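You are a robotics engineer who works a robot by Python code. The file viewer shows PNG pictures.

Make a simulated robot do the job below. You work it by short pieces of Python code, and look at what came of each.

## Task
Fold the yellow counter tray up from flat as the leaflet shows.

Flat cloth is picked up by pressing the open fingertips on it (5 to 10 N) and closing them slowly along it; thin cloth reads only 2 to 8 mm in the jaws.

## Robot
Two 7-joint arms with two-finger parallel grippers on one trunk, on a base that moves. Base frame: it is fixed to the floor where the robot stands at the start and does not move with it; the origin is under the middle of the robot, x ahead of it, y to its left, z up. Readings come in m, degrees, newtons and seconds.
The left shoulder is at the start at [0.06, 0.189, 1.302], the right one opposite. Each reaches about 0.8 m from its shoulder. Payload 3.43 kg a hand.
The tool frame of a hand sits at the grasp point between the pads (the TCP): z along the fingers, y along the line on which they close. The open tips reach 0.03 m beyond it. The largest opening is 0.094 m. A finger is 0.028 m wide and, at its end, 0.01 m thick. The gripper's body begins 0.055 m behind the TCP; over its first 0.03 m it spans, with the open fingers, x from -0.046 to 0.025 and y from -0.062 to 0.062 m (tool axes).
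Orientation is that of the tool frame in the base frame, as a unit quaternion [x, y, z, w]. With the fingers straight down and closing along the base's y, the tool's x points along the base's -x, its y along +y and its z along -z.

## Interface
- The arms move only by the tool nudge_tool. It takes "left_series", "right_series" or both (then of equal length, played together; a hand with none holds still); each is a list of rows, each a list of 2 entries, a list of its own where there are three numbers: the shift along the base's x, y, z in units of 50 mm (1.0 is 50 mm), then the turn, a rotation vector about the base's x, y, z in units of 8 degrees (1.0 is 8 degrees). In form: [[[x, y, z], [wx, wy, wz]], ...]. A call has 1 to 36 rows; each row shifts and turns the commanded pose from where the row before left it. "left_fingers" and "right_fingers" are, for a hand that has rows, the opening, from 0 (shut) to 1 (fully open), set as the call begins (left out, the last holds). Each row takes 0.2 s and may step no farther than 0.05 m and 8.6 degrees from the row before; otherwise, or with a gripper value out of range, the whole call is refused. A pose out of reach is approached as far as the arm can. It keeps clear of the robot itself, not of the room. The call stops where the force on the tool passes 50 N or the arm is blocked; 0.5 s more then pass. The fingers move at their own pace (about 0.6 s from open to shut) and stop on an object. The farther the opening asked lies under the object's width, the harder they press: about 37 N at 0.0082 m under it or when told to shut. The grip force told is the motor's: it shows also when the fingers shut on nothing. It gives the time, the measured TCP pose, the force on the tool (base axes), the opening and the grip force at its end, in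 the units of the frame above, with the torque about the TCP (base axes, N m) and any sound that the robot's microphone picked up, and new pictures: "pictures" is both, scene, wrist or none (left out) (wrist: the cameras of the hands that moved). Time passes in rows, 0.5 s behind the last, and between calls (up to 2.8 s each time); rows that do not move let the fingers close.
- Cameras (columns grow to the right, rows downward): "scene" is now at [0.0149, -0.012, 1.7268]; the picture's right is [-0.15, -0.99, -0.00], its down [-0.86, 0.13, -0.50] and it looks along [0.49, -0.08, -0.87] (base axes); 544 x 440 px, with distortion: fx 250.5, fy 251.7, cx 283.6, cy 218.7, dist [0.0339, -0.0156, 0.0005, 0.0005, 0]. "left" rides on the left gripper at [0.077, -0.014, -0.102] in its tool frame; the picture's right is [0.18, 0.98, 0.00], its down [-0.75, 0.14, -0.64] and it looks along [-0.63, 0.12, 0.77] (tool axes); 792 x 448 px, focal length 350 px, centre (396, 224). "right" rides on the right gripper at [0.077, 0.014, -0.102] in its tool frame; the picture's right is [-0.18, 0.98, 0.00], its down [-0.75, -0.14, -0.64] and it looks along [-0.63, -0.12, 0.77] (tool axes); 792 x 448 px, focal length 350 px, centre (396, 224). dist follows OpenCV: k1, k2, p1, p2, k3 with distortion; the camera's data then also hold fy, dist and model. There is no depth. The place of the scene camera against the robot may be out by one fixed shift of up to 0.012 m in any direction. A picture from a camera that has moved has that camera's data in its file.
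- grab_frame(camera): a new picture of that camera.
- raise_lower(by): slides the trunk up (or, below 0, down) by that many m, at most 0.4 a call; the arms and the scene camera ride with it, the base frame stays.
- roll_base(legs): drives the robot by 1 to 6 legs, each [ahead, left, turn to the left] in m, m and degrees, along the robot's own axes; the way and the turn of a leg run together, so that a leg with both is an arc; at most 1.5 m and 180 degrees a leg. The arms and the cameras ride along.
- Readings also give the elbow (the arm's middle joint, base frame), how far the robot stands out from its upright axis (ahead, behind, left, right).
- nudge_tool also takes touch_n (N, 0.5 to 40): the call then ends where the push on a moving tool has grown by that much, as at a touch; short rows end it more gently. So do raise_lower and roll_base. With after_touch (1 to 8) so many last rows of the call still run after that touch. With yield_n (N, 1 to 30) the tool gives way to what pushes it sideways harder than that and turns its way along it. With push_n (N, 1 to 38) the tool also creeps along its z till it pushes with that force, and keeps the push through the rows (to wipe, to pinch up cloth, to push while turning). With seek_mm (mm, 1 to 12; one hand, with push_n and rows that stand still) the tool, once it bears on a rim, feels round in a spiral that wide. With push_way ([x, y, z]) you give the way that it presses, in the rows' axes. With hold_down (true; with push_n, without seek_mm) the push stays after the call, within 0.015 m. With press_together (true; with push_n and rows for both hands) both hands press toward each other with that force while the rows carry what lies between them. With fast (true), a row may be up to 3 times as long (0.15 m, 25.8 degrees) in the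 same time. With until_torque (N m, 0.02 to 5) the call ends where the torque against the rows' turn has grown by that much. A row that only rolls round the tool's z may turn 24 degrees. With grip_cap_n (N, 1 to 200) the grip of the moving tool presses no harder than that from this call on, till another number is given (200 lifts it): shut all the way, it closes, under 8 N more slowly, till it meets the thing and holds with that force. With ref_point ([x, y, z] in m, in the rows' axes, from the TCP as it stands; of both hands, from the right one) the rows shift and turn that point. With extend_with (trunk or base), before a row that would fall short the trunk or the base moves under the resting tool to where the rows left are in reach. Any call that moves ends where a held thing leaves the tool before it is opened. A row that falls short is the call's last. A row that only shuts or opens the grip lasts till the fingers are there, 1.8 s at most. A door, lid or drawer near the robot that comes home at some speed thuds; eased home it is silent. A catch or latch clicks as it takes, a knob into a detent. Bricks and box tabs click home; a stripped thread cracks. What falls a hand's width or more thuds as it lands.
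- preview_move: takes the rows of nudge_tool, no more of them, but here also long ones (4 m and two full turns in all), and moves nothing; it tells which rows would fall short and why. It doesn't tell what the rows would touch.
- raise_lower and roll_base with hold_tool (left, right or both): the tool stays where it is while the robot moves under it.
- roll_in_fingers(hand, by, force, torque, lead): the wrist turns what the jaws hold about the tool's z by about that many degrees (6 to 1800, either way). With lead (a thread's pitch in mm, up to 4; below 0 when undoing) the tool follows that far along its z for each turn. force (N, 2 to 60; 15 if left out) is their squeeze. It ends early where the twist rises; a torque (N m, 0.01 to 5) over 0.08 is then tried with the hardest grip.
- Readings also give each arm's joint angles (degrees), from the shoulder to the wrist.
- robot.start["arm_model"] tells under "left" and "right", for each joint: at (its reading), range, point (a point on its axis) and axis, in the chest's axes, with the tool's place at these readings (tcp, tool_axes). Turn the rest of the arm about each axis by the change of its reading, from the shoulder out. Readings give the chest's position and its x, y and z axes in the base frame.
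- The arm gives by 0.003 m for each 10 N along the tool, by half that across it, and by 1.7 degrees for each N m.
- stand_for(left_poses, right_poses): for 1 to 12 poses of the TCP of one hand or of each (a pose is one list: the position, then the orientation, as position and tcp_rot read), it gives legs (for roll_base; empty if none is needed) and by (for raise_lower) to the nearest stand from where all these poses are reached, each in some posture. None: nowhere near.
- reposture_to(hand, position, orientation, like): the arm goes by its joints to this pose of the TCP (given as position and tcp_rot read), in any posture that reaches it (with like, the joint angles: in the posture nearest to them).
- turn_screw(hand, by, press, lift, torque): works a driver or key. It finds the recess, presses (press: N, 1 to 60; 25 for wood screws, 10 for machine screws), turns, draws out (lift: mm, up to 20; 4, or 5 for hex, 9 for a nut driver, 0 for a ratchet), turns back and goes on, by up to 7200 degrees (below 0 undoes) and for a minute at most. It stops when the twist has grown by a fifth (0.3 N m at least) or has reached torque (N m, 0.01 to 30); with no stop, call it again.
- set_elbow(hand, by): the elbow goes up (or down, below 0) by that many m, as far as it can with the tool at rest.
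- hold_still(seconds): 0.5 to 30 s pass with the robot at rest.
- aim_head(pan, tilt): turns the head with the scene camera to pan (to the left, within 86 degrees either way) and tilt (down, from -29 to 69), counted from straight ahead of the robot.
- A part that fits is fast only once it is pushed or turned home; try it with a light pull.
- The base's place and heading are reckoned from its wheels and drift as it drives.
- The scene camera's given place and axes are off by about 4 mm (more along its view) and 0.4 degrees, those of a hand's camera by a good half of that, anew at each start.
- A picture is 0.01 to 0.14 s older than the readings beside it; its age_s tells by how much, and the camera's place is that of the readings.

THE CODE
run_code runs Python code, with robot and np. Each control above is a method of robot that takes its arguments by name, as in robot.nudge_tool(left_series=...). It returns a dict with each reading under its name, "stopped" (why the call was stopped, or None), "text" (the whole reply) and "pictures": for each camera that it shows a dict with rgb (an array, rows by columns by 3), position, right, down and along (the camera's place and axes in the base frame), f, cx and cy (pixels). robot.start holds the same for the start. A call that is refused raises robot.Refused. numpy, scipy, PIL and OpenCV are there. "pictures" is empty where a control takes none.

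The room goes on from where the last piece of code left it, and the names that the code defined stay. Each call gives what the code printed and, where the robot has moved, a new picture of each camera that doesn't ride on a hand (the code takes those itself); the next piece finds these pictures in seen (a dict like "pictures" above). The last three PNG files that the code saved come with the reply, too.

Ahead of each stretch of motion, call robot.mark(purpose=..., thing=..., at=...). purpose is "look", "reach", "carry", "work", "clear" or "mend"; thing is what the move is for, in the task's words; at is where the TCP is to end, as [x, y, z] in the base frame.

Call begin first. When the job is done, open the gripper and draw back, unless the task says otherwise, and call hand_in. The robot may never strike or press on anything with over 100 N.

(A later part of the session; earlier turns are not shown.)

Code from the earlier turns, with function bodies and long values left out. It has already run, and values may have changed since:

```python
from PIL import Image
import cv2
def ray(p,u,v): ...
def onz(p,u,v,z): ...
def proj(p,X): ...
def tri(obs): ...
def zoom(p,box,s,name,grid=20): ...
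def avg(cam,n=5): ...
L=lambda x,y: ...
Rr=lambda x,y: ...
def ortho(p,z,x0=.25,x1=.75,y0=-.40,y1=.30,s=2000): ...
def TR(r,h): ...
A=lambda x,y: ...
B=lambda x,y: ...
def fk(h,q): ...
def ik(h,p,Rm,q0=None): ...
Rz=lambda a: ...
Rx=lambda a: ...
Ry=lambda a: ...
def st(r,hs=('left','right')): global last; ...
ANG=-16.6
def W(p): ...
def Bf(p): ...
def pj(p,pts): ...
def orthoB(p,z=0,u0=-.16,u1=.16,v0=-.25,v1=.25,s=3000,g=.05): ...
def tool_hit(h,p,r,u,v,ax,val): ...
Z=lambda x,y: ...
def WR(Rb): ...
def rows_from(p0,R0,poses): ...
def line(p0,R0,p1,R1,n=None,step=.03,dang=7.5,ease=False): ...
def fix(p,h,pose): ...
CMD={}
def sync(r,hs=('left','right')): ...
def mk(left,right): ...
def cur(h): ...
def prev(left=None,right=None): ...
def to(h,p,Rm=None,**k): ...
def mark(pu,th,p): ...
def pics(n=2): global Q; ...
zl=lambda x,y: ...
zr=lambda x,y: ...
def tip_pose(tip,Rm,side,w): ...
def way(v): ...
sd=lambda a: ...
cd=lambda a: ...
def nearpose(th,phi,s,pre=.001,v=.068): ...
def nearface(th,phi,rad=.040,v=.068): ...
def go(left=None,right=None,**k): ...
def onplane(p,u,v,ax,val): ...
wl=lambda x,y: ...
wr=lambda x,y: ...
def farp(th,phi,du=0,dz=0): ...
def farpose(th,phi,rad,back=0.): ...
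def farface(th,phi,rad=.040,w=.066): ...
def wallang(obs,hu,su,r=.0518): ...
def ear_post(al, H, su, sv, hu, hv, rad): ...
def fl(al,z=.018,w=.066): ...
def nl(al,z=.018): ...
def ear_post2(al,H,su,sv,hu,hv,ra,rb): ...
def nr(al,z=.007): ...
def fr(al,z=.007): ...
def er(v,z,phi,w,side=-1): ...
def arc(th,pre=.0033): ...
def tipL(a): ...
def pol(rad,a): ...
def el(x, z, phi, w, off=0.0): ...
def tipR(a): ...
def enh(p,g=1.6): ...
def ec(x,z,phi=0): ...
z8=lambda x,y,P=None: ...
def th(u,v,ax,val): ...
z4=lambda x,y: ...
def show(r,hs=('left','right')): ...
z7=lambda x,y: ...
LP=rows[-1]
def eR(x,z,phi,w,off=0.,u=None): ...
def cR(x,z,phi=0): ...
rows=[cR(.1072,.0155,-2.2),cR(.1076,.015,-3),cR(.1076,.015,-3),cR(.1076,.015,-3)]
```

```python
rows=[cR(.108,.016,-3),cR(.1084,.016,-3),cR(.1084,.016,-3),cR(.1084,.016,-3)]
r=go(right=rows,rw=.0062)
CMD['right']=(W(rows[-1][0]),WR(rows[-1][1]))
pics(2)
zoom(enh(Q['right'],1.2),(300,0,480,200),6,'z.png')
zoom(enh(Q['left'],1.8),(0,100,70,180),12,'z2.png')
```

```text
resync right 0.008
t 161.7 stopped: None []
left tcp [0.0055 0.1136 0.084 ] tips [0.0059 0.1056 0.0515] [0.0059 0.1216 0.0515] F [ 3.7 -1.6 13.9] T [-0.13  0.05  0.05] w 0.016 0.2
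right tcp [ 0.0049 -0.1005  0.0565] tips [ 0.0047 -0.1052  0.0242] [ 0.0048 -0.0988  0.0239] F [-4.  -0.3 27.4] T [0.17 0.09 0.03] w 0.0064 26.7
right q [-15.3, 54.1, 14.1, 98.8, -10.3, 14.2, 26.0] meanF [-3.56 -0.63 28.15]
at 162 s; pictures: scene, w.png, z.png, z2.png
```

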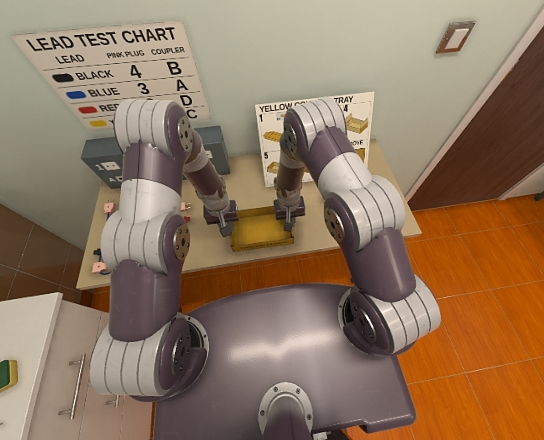

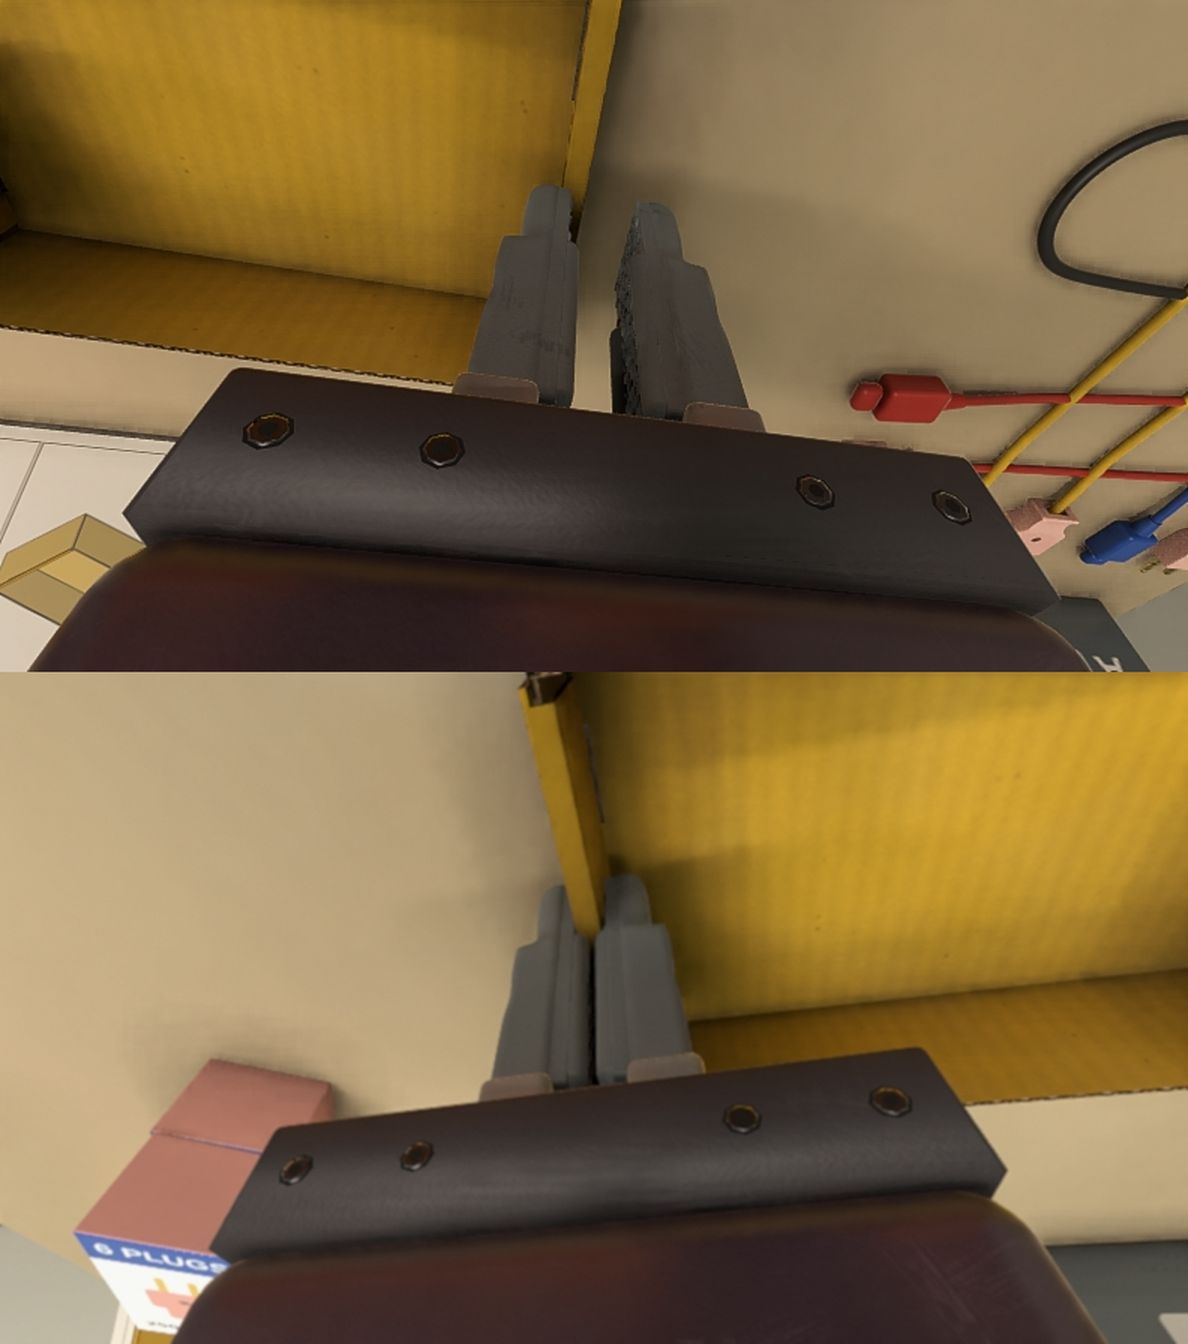

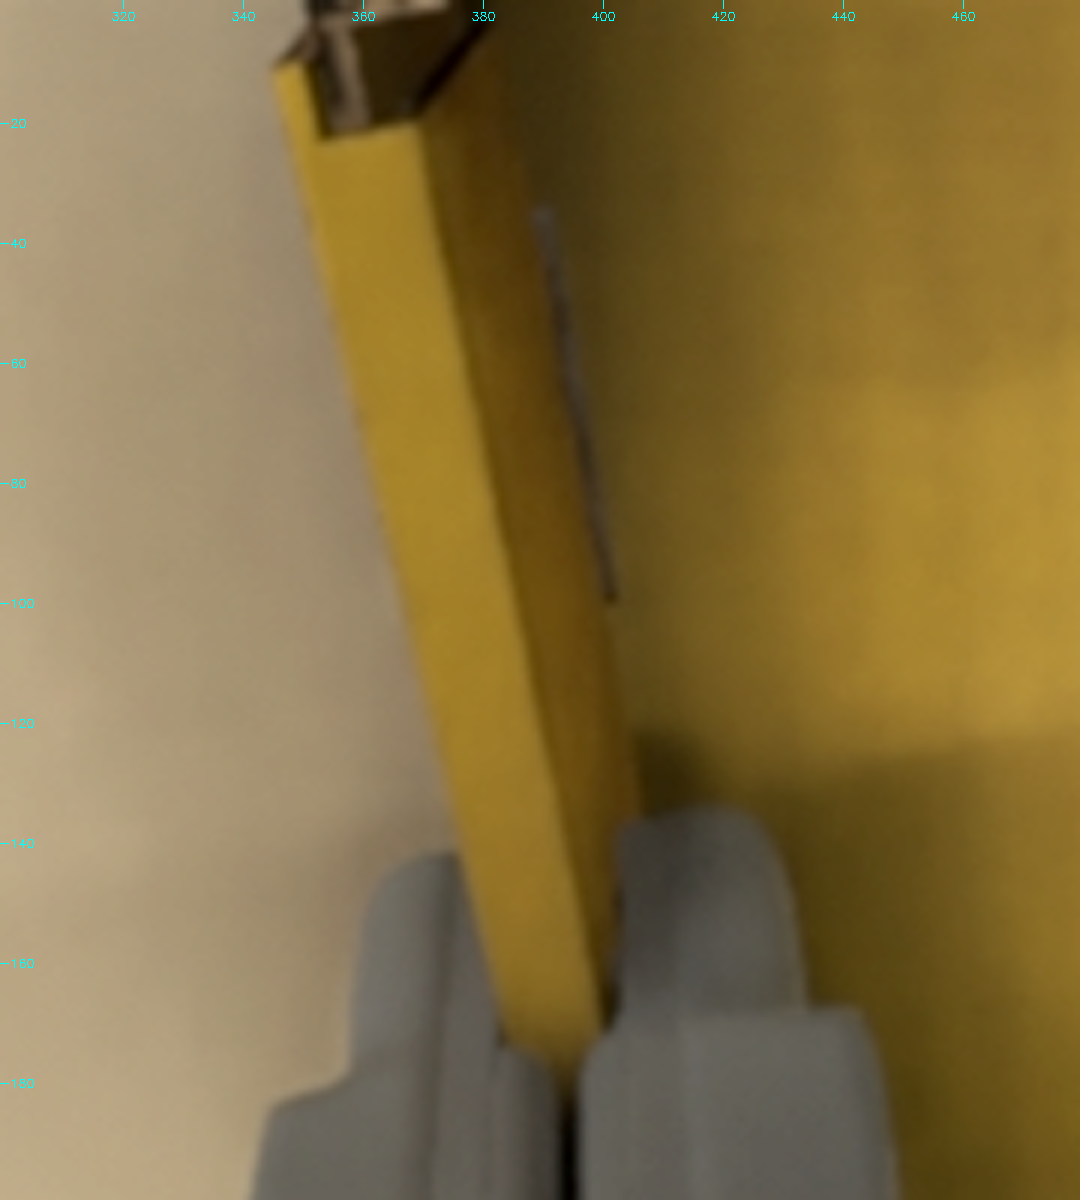

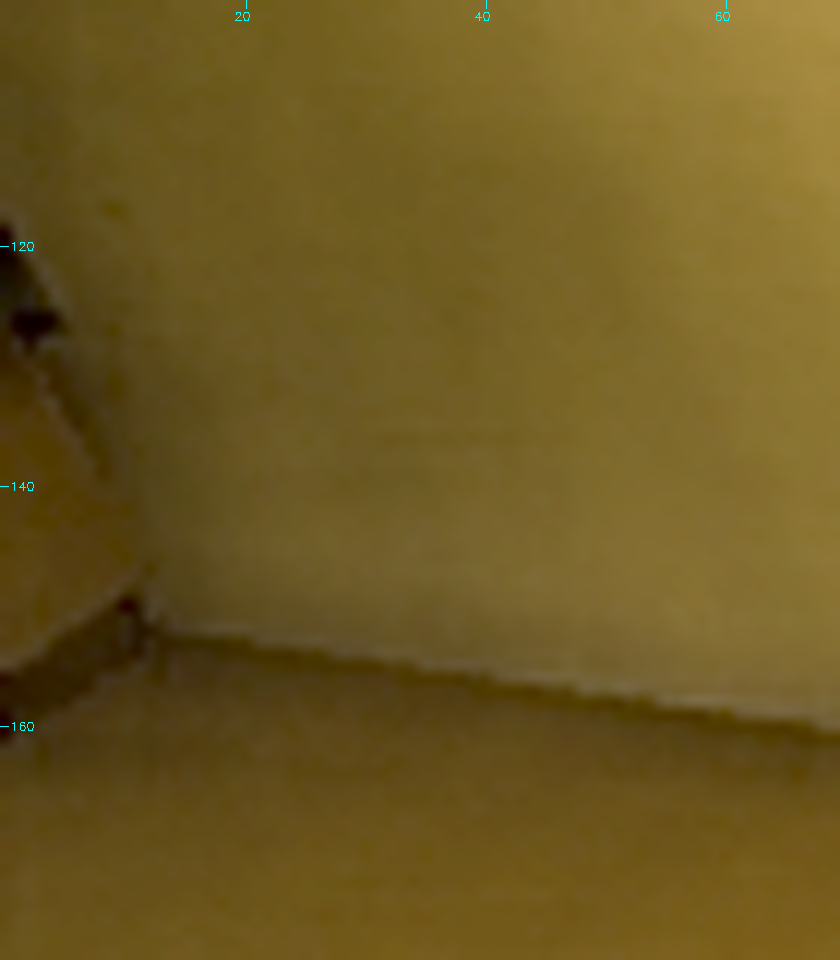

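```python
rows=[cR(.1112,.017,-2),cR(.1115,.0165,-1.5),cR(.1115,.016,-1.5),cR(.1115,.016,-1.5)]
r=go(right=rows,rw=.0097)
CMD['right']=(W(rows[-1][0]),WR(rows[-1][1]))
pics(2)
zoom(enh(Q['right'],1.2),(300,0,480,200),6,'z.png')
zoom(enh(Q['left'],1.8),(0,100,70,180),12,'z2.png')
```

```text
resync right 0.0049
t 162.8 stopped: None ['heard: click, click']
left tcp [0.0059 0.1135 0.0837] tips [0.0061 0.1053 0.0512] [0.0062 0.1215 0.0512] F [-0.7 -0.8 16.8] T [-0.18  0.1   0.04] w 0.0162 0.1
right tcp [ 0.0062 -0.1021  0.0525] tips [ 0.0061 -0.1085  0.0202] [ 0.0062 -0.0974  0.0199] F [-2.2  6.6 11.1] T [0.07 0.01 0.  ] w 0.0111 9.0
  >> heard: click, click
right q [-14.3, 54.9, 14.0, 99.0, -6.3, 12.8, 21.1] meanF None
at 163 s; pictures: scene, w.png, z.png, z2.png
```

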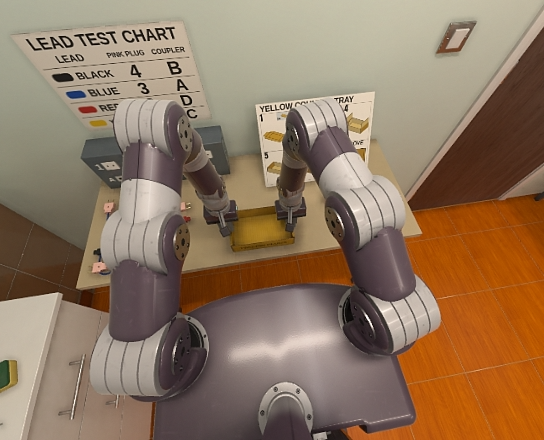

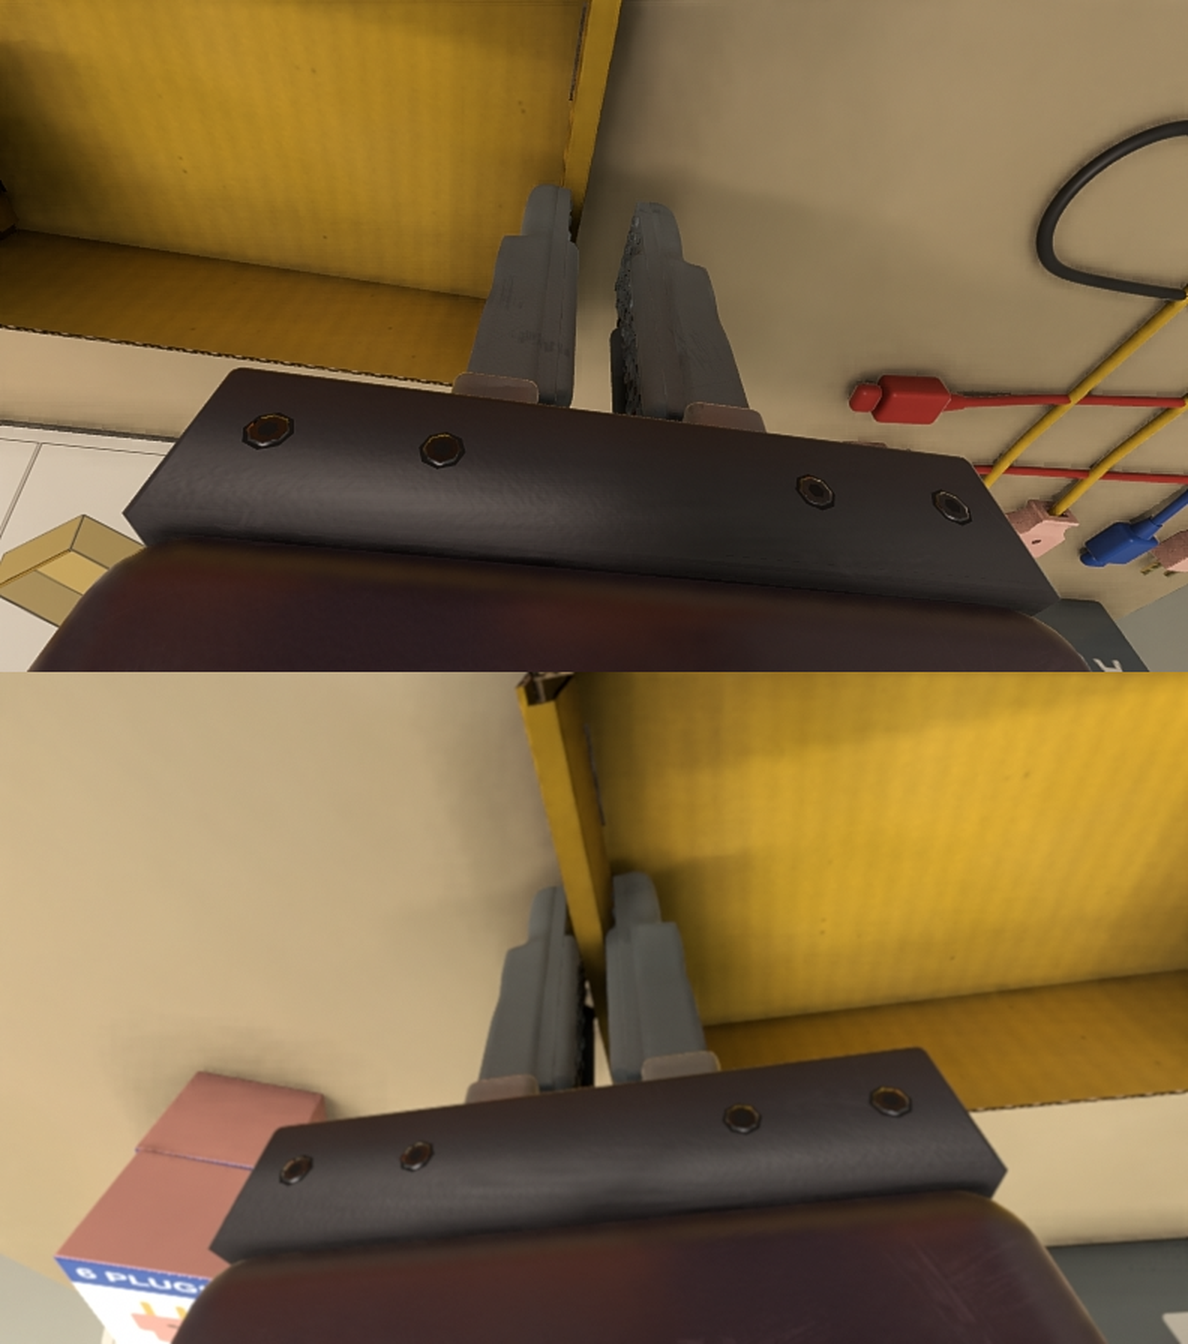

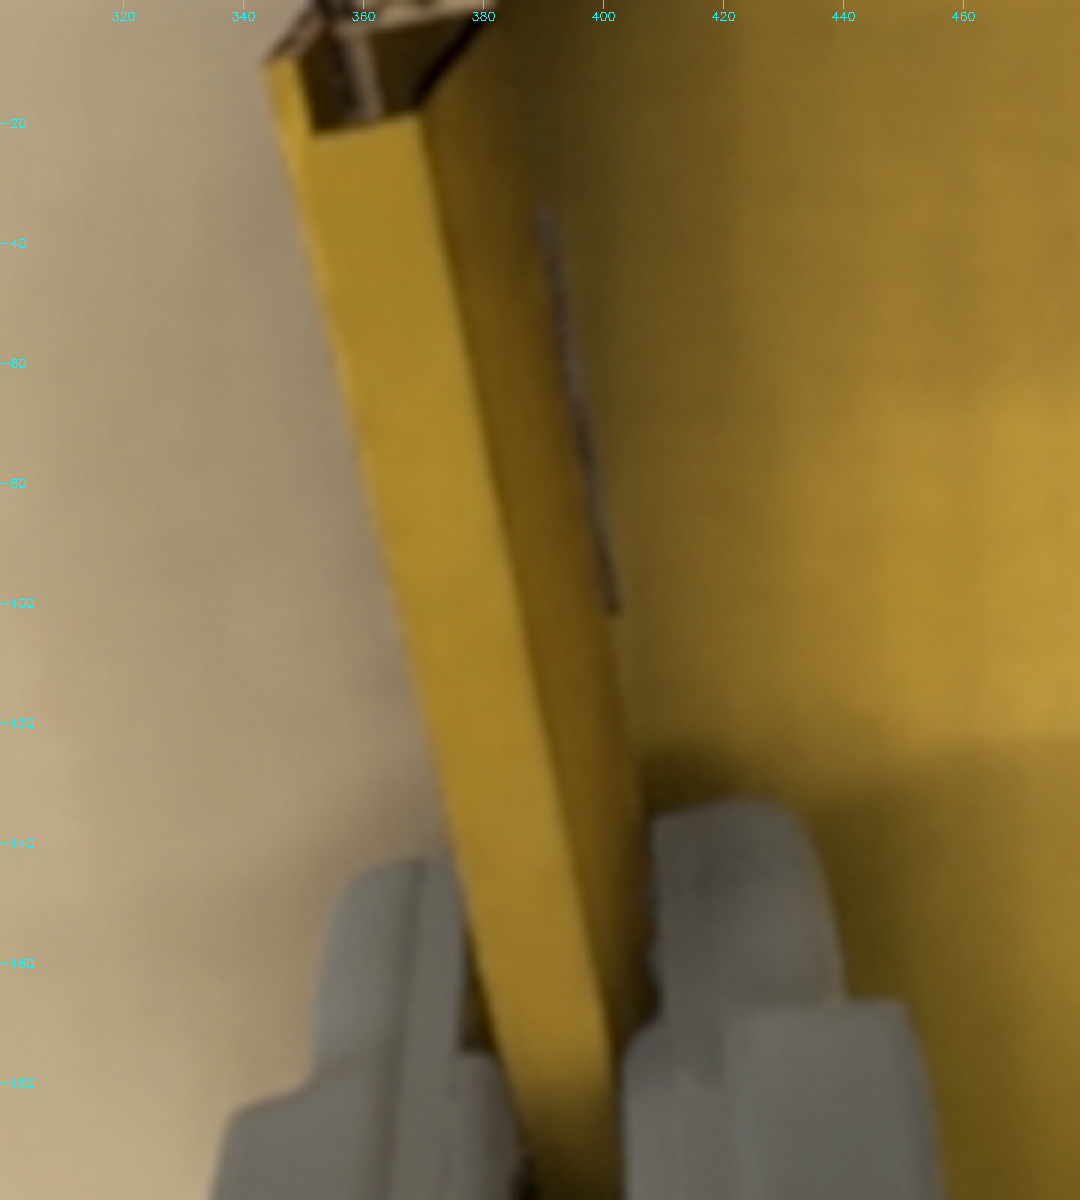

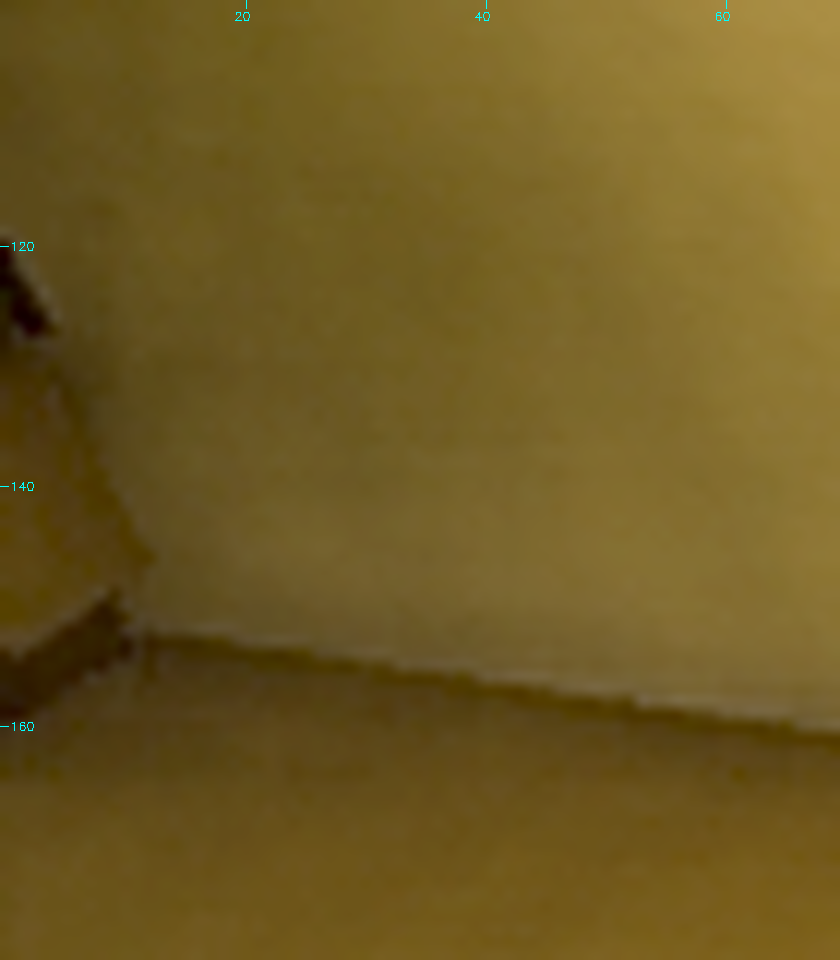

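```python
rr=[cR(.1085,.019,-1),cR(.107,.022,0),cR(.107,.035,0),cR(.107,.06,0),cR(.107,.085,0),cR(.107,.105,0)]
ll=[(LP[0]+[0,0,d],LP[1]) for d in (.002,.005,.010,.022,.042,.060)]
mark('clear','yellow counter tray',rr[-1][0])
r=go(left=ll,right=rr,rw=.05,grip_cap_n=200)
pics(3)
zoom(enh(Q['right'],1.2),(300,0,500,220),5,'z.png')
zoom(enh(Q['left'],1.2),(300,0,500,220),5,'z2.png')
```

```text
t 164.5 stopped: None []
left tcp [0.0033 0.1142 0.1377] tips [0.0034 0.1064 0.1052] [0.0035 0.1224 0.1052] F [ 0.7 -0.6 -0.1] T [-0.    0.01 -0.04] w 0.016 0.0
right tcp [ 0.0042 -0.104   0.1356] tips [ 0.0039 -0.1293  0.1032] [ 0.0042 -0.079   0.103 ] F [ 1.  -1.  -0.5] T [-0.03 -0.01  0.  ] w 0.0503 0.0
left q [-11.1, 51.5, -9.1, 120.0, -0.7, 17.3, 11.2] meanF None
right q [-13.6, 41.5, 11.5, 107.1, -0.1, 20.1, 14.3] meanF None
at 164 s; pictures: scene, w.png, z.png, z2.png
```

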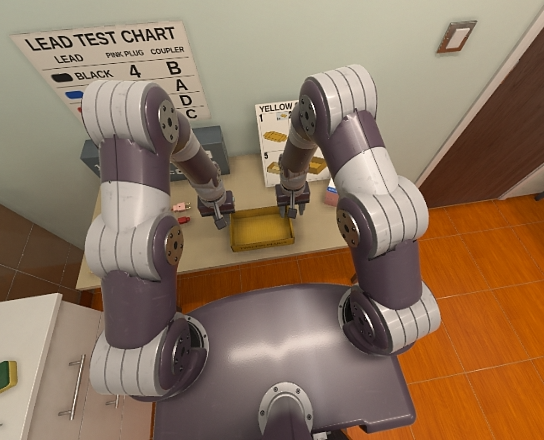

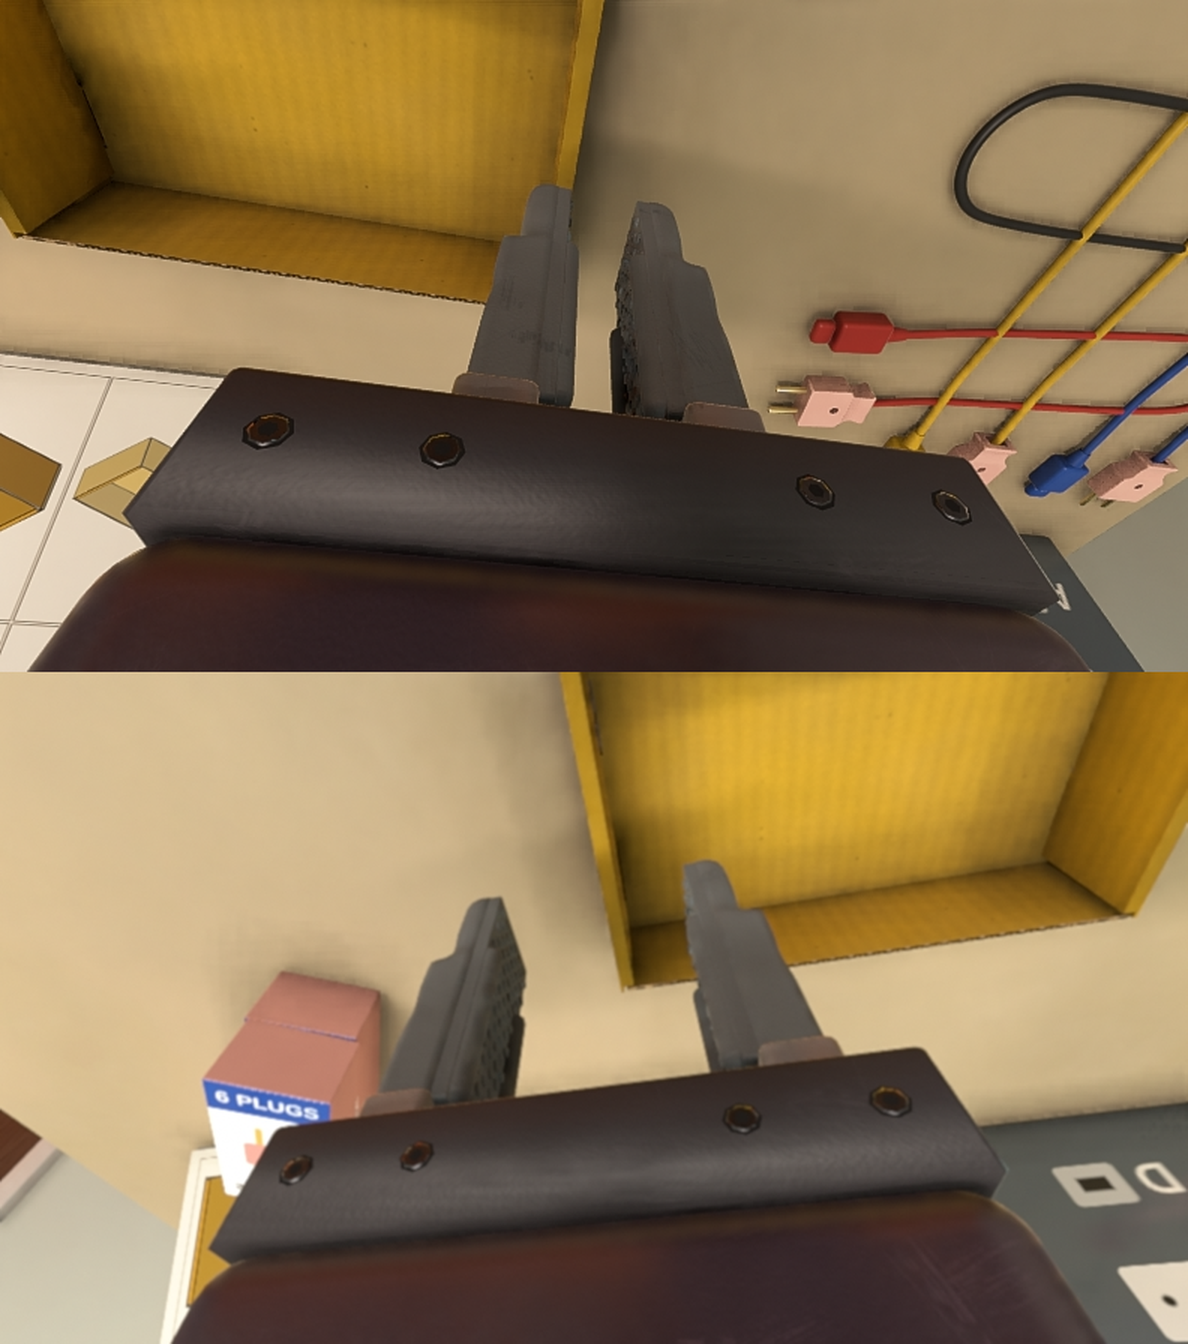

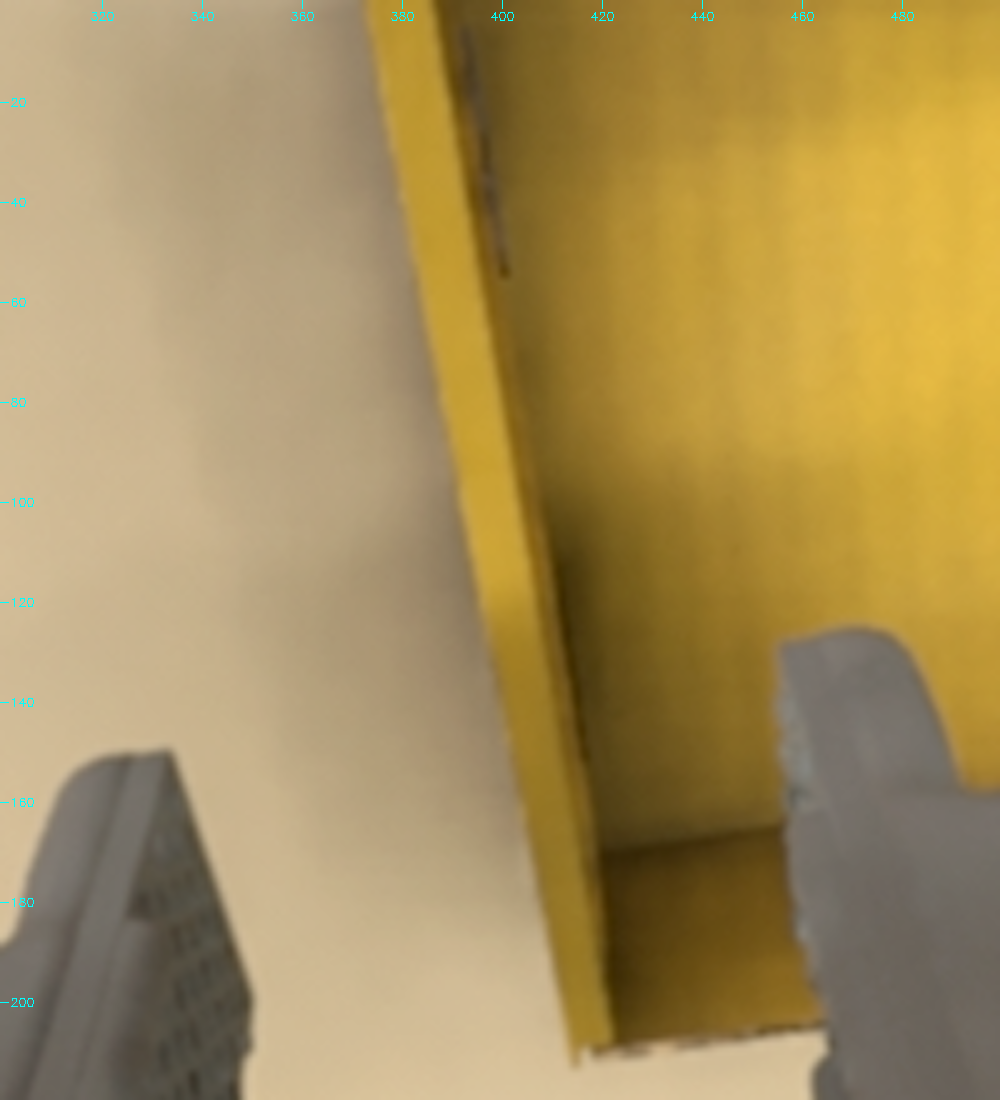

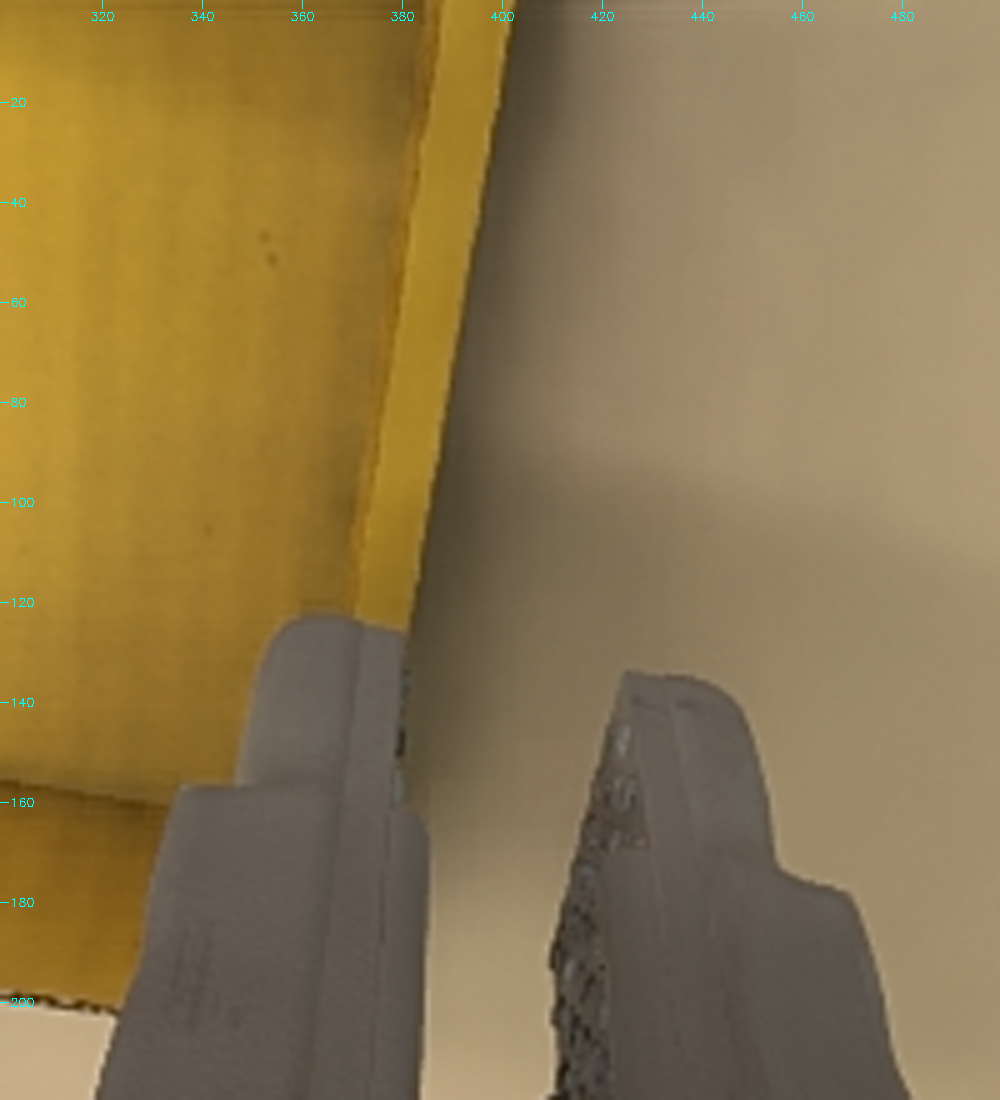

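```python
pics(8)
zoom(enh(Q['right'],1.2),(660,0,792,180),7,'z.png')
zoom(enh(Q['left'],1.8),(0,0,132,180),7,'z2.png')
zoom(enh(Q['scene'],1.3),(215,190,320,260),10,'s.png')
```

```text
at 164 s; pictures: z.png, z2.png, s.png
```

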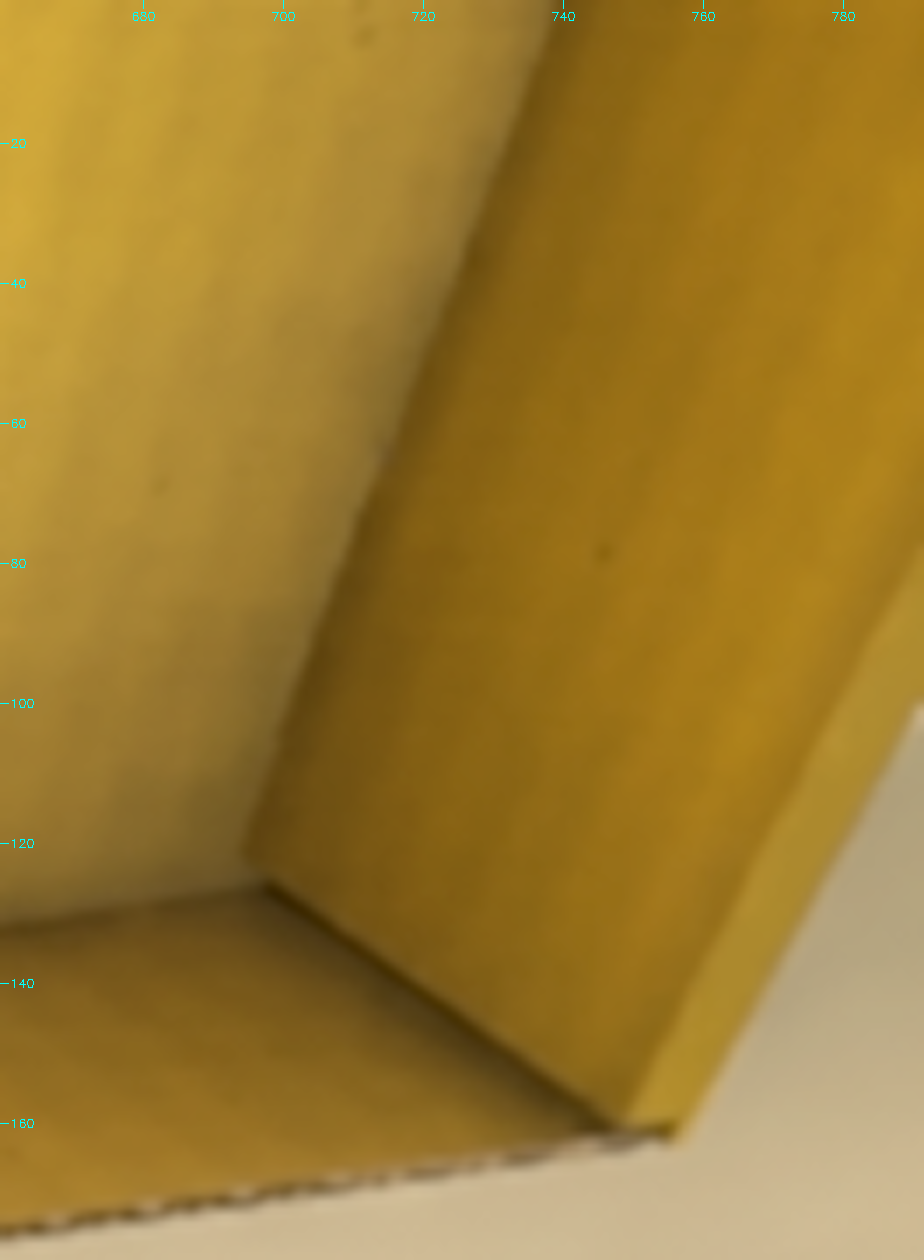

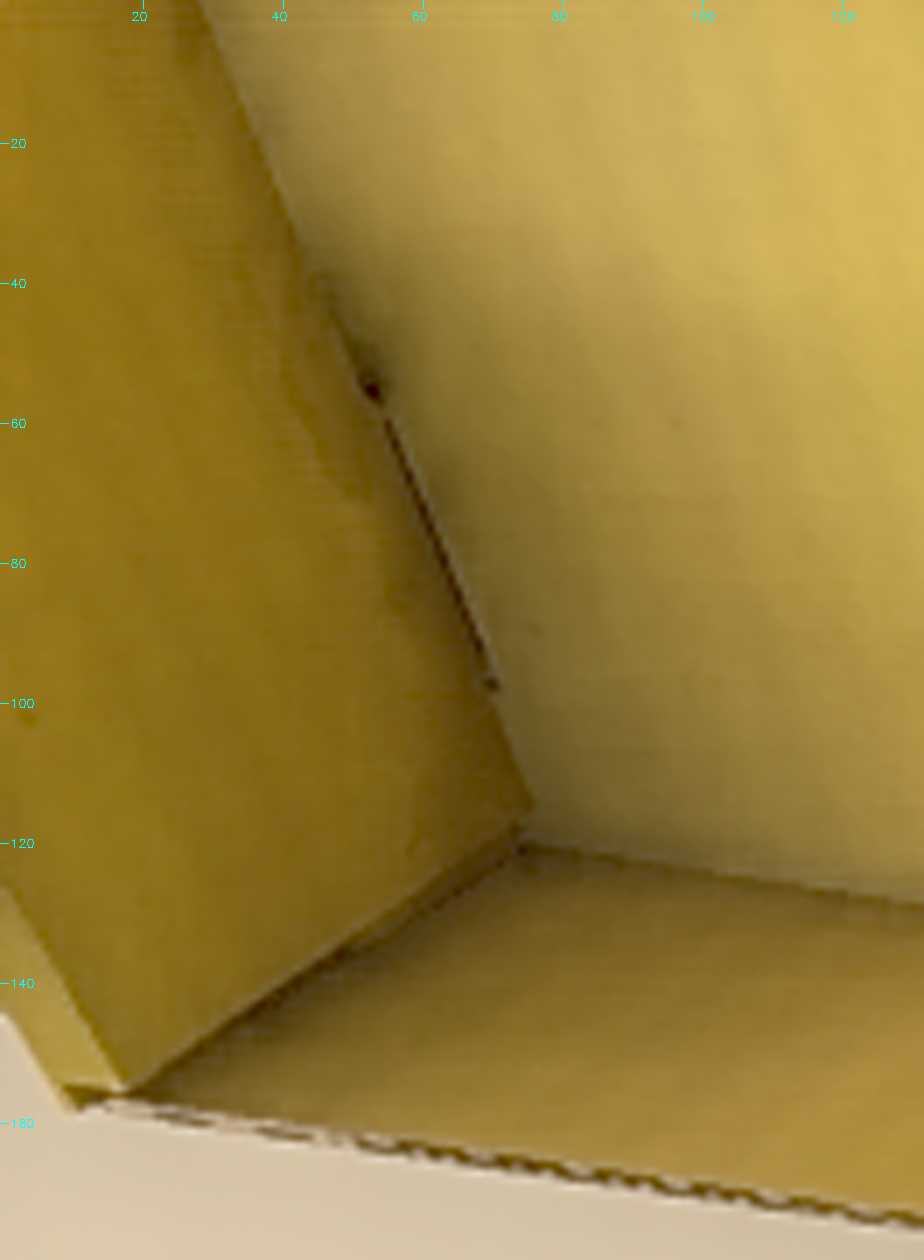

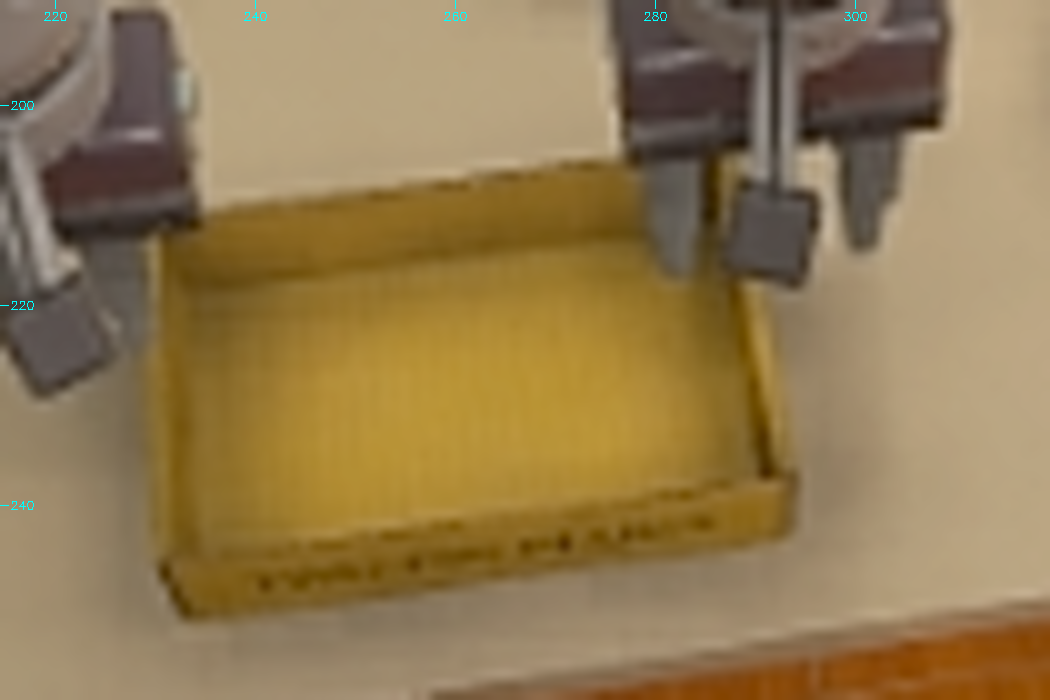

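```python
im=Q['right']['rgb'].astype(float);g=im[...,2]/im.sum(2)
from scipy.ndimage import gaussian_filter1d as gf
ys=np.arange(2,120);xs=[]
for y in ys:
    x0=int(round(738-(738-694.5)*y/121));seg=gf(g[y],1,order=1)[x0-5:x0+6];wt=np.clip(-seg-(-seg).max()*.4,0,None);xs.append(x0-5+(wt*np.arange(11)).sum()/wt.sum())
xs=np.array(xs);P3=np.array([onplane(Q['right'],x,y,2,0) for x,y in zip(xs,ys)])
for i in range(0,len(ys)-5,6): print(ys[i],P3[i:i+6].mean(0).round(4))
print('L foot',[np.round(onplane(Q['left'],x,y,2,0),4) for x,y in ((378,48),(373,84),(369.5,110))])
print('L top in',np.round(onplane(Q['left'],381,48,2,.051),4),'out',np.round(onplane(Q['left'],393.5,48,2,.051),4))
print('R top in',np.round(onplane(Q['right'],394.5,50,2,.051),4),'out',np.round(onplane(Q['right'],381.5,50,2,.051),4),'foot',np.round(onplane(Q['right'],398.5,50,2,0),4))
print('far wall top',np.round(onplane(Q['right'],700,169,2,.051),4),'bot',np.round(onplane(Q['right'],670,130.5,2,0),4))
print('L top height',np.round(onplane(Q['right'],770,116,1,.1037),4),'R top height',np.round(onplane(Q['left'],8,140,1,-.0995),4))
```

```text
2 [-0.0046  0.0993 -0.    ]
8 [-0.0016  0.0992  0.    ]
14 [0.0016 0.0992 0.    ]
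20 [0.0048 0.0992 0.    ]
26 [0.008  0.0992 0.    ]
32 [ 0.0113  0.0991 -0.    ]
38 [0.0147 0.0992 0.    ]
44 [0.0182 0.0991 0.    ]
50 [0.0217 0.0989 0.    ]
56 [0.0253 0.099  0.    ]
62 [0.029  0.0992 0.    ]
68 [ 0.0326  0.0985 -0.    ]
74 [0.0364 0.0984 0.    ]
80 [0.0403 0.0984 0.    ]
86 [ 0.0443  0.0983 -0.    ]
92 [ 0.0484  0.0983 -0.    ]
98 [0.0526 0.0983 0.    ]
104 [ 0.0569  0.0986 -0.    ]
110 [0.0613 0.0987 0.    ]
L foot [array([-0.0109,  0.1008,  0.    ]), array([0.0111, 0.1008, 0.    ]), array([0.0289, 0.1008, 0.    ])]
L top in [-0.0236  0.1022  0.051 ] out [-0.0247  0.1082  0.051 ]
R top in [-0.03   -0.0999  0.051 ] out [-0.0312 -0.1062  0.051 ] foot [-0.0178 -0.0998  0.    ]
far wall top [0.0719 0.0727 0.051 ] bot [0.0722 0.0841 0.    ]
L top height [0.0454 0.1037 0.0461] R top height [ 0.0618 -0.0995  0.0509]
at 164 s; pictures: none, as the robot has not moved
```

```python
pics(20)
def rect(p,v0,u0=-.01,u1=.075,z0=-.005,z1=.007,s=14000):
    U,Z=np.meshgrid(np.arange(u0,u1,1/s),np.arange(z1,z0,-1/(2*s)))
    P=np.stack([U,np.full_like(U,v0),Z],-1).reshape(-1,3);Pw=Rz(ANG).apply(P)+W([0,0,0])-p['position']
    x=p['f']*(Pw@p['right'])/(Pw@p['along'])+p['cx'];y=p['f']*(Pw@p['down'])/(Pw@p['along'])+p['cy']
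    o=cv2.remap(p['rgb'].astype(np.float32),x.reshape(U.shape).astype(np.float32),y.reshape(U.shape).astype(np.float32),cv2.INTER_CUBIC,borderMode=cv2.BORDER_REPLICATE)
    lo,hi=np.percentile(o,.5,axis=(0,1)),np.percentile(o,99.5,axis=(0,1));return np.clip((o-lo)/(hi-lo)*255,0,255).astype(np.uint8)
Image.fromarray(np.vstack([rect(Q['right'],.0984),rect(Q['left'],-.0995)])).save('z.png')
zoom(enh(Q['left'],1.2),(360,0,410,60),16,'z2.png',10)
```

```text
at 164 s; pictures: w.png, z.png, z2.png
```

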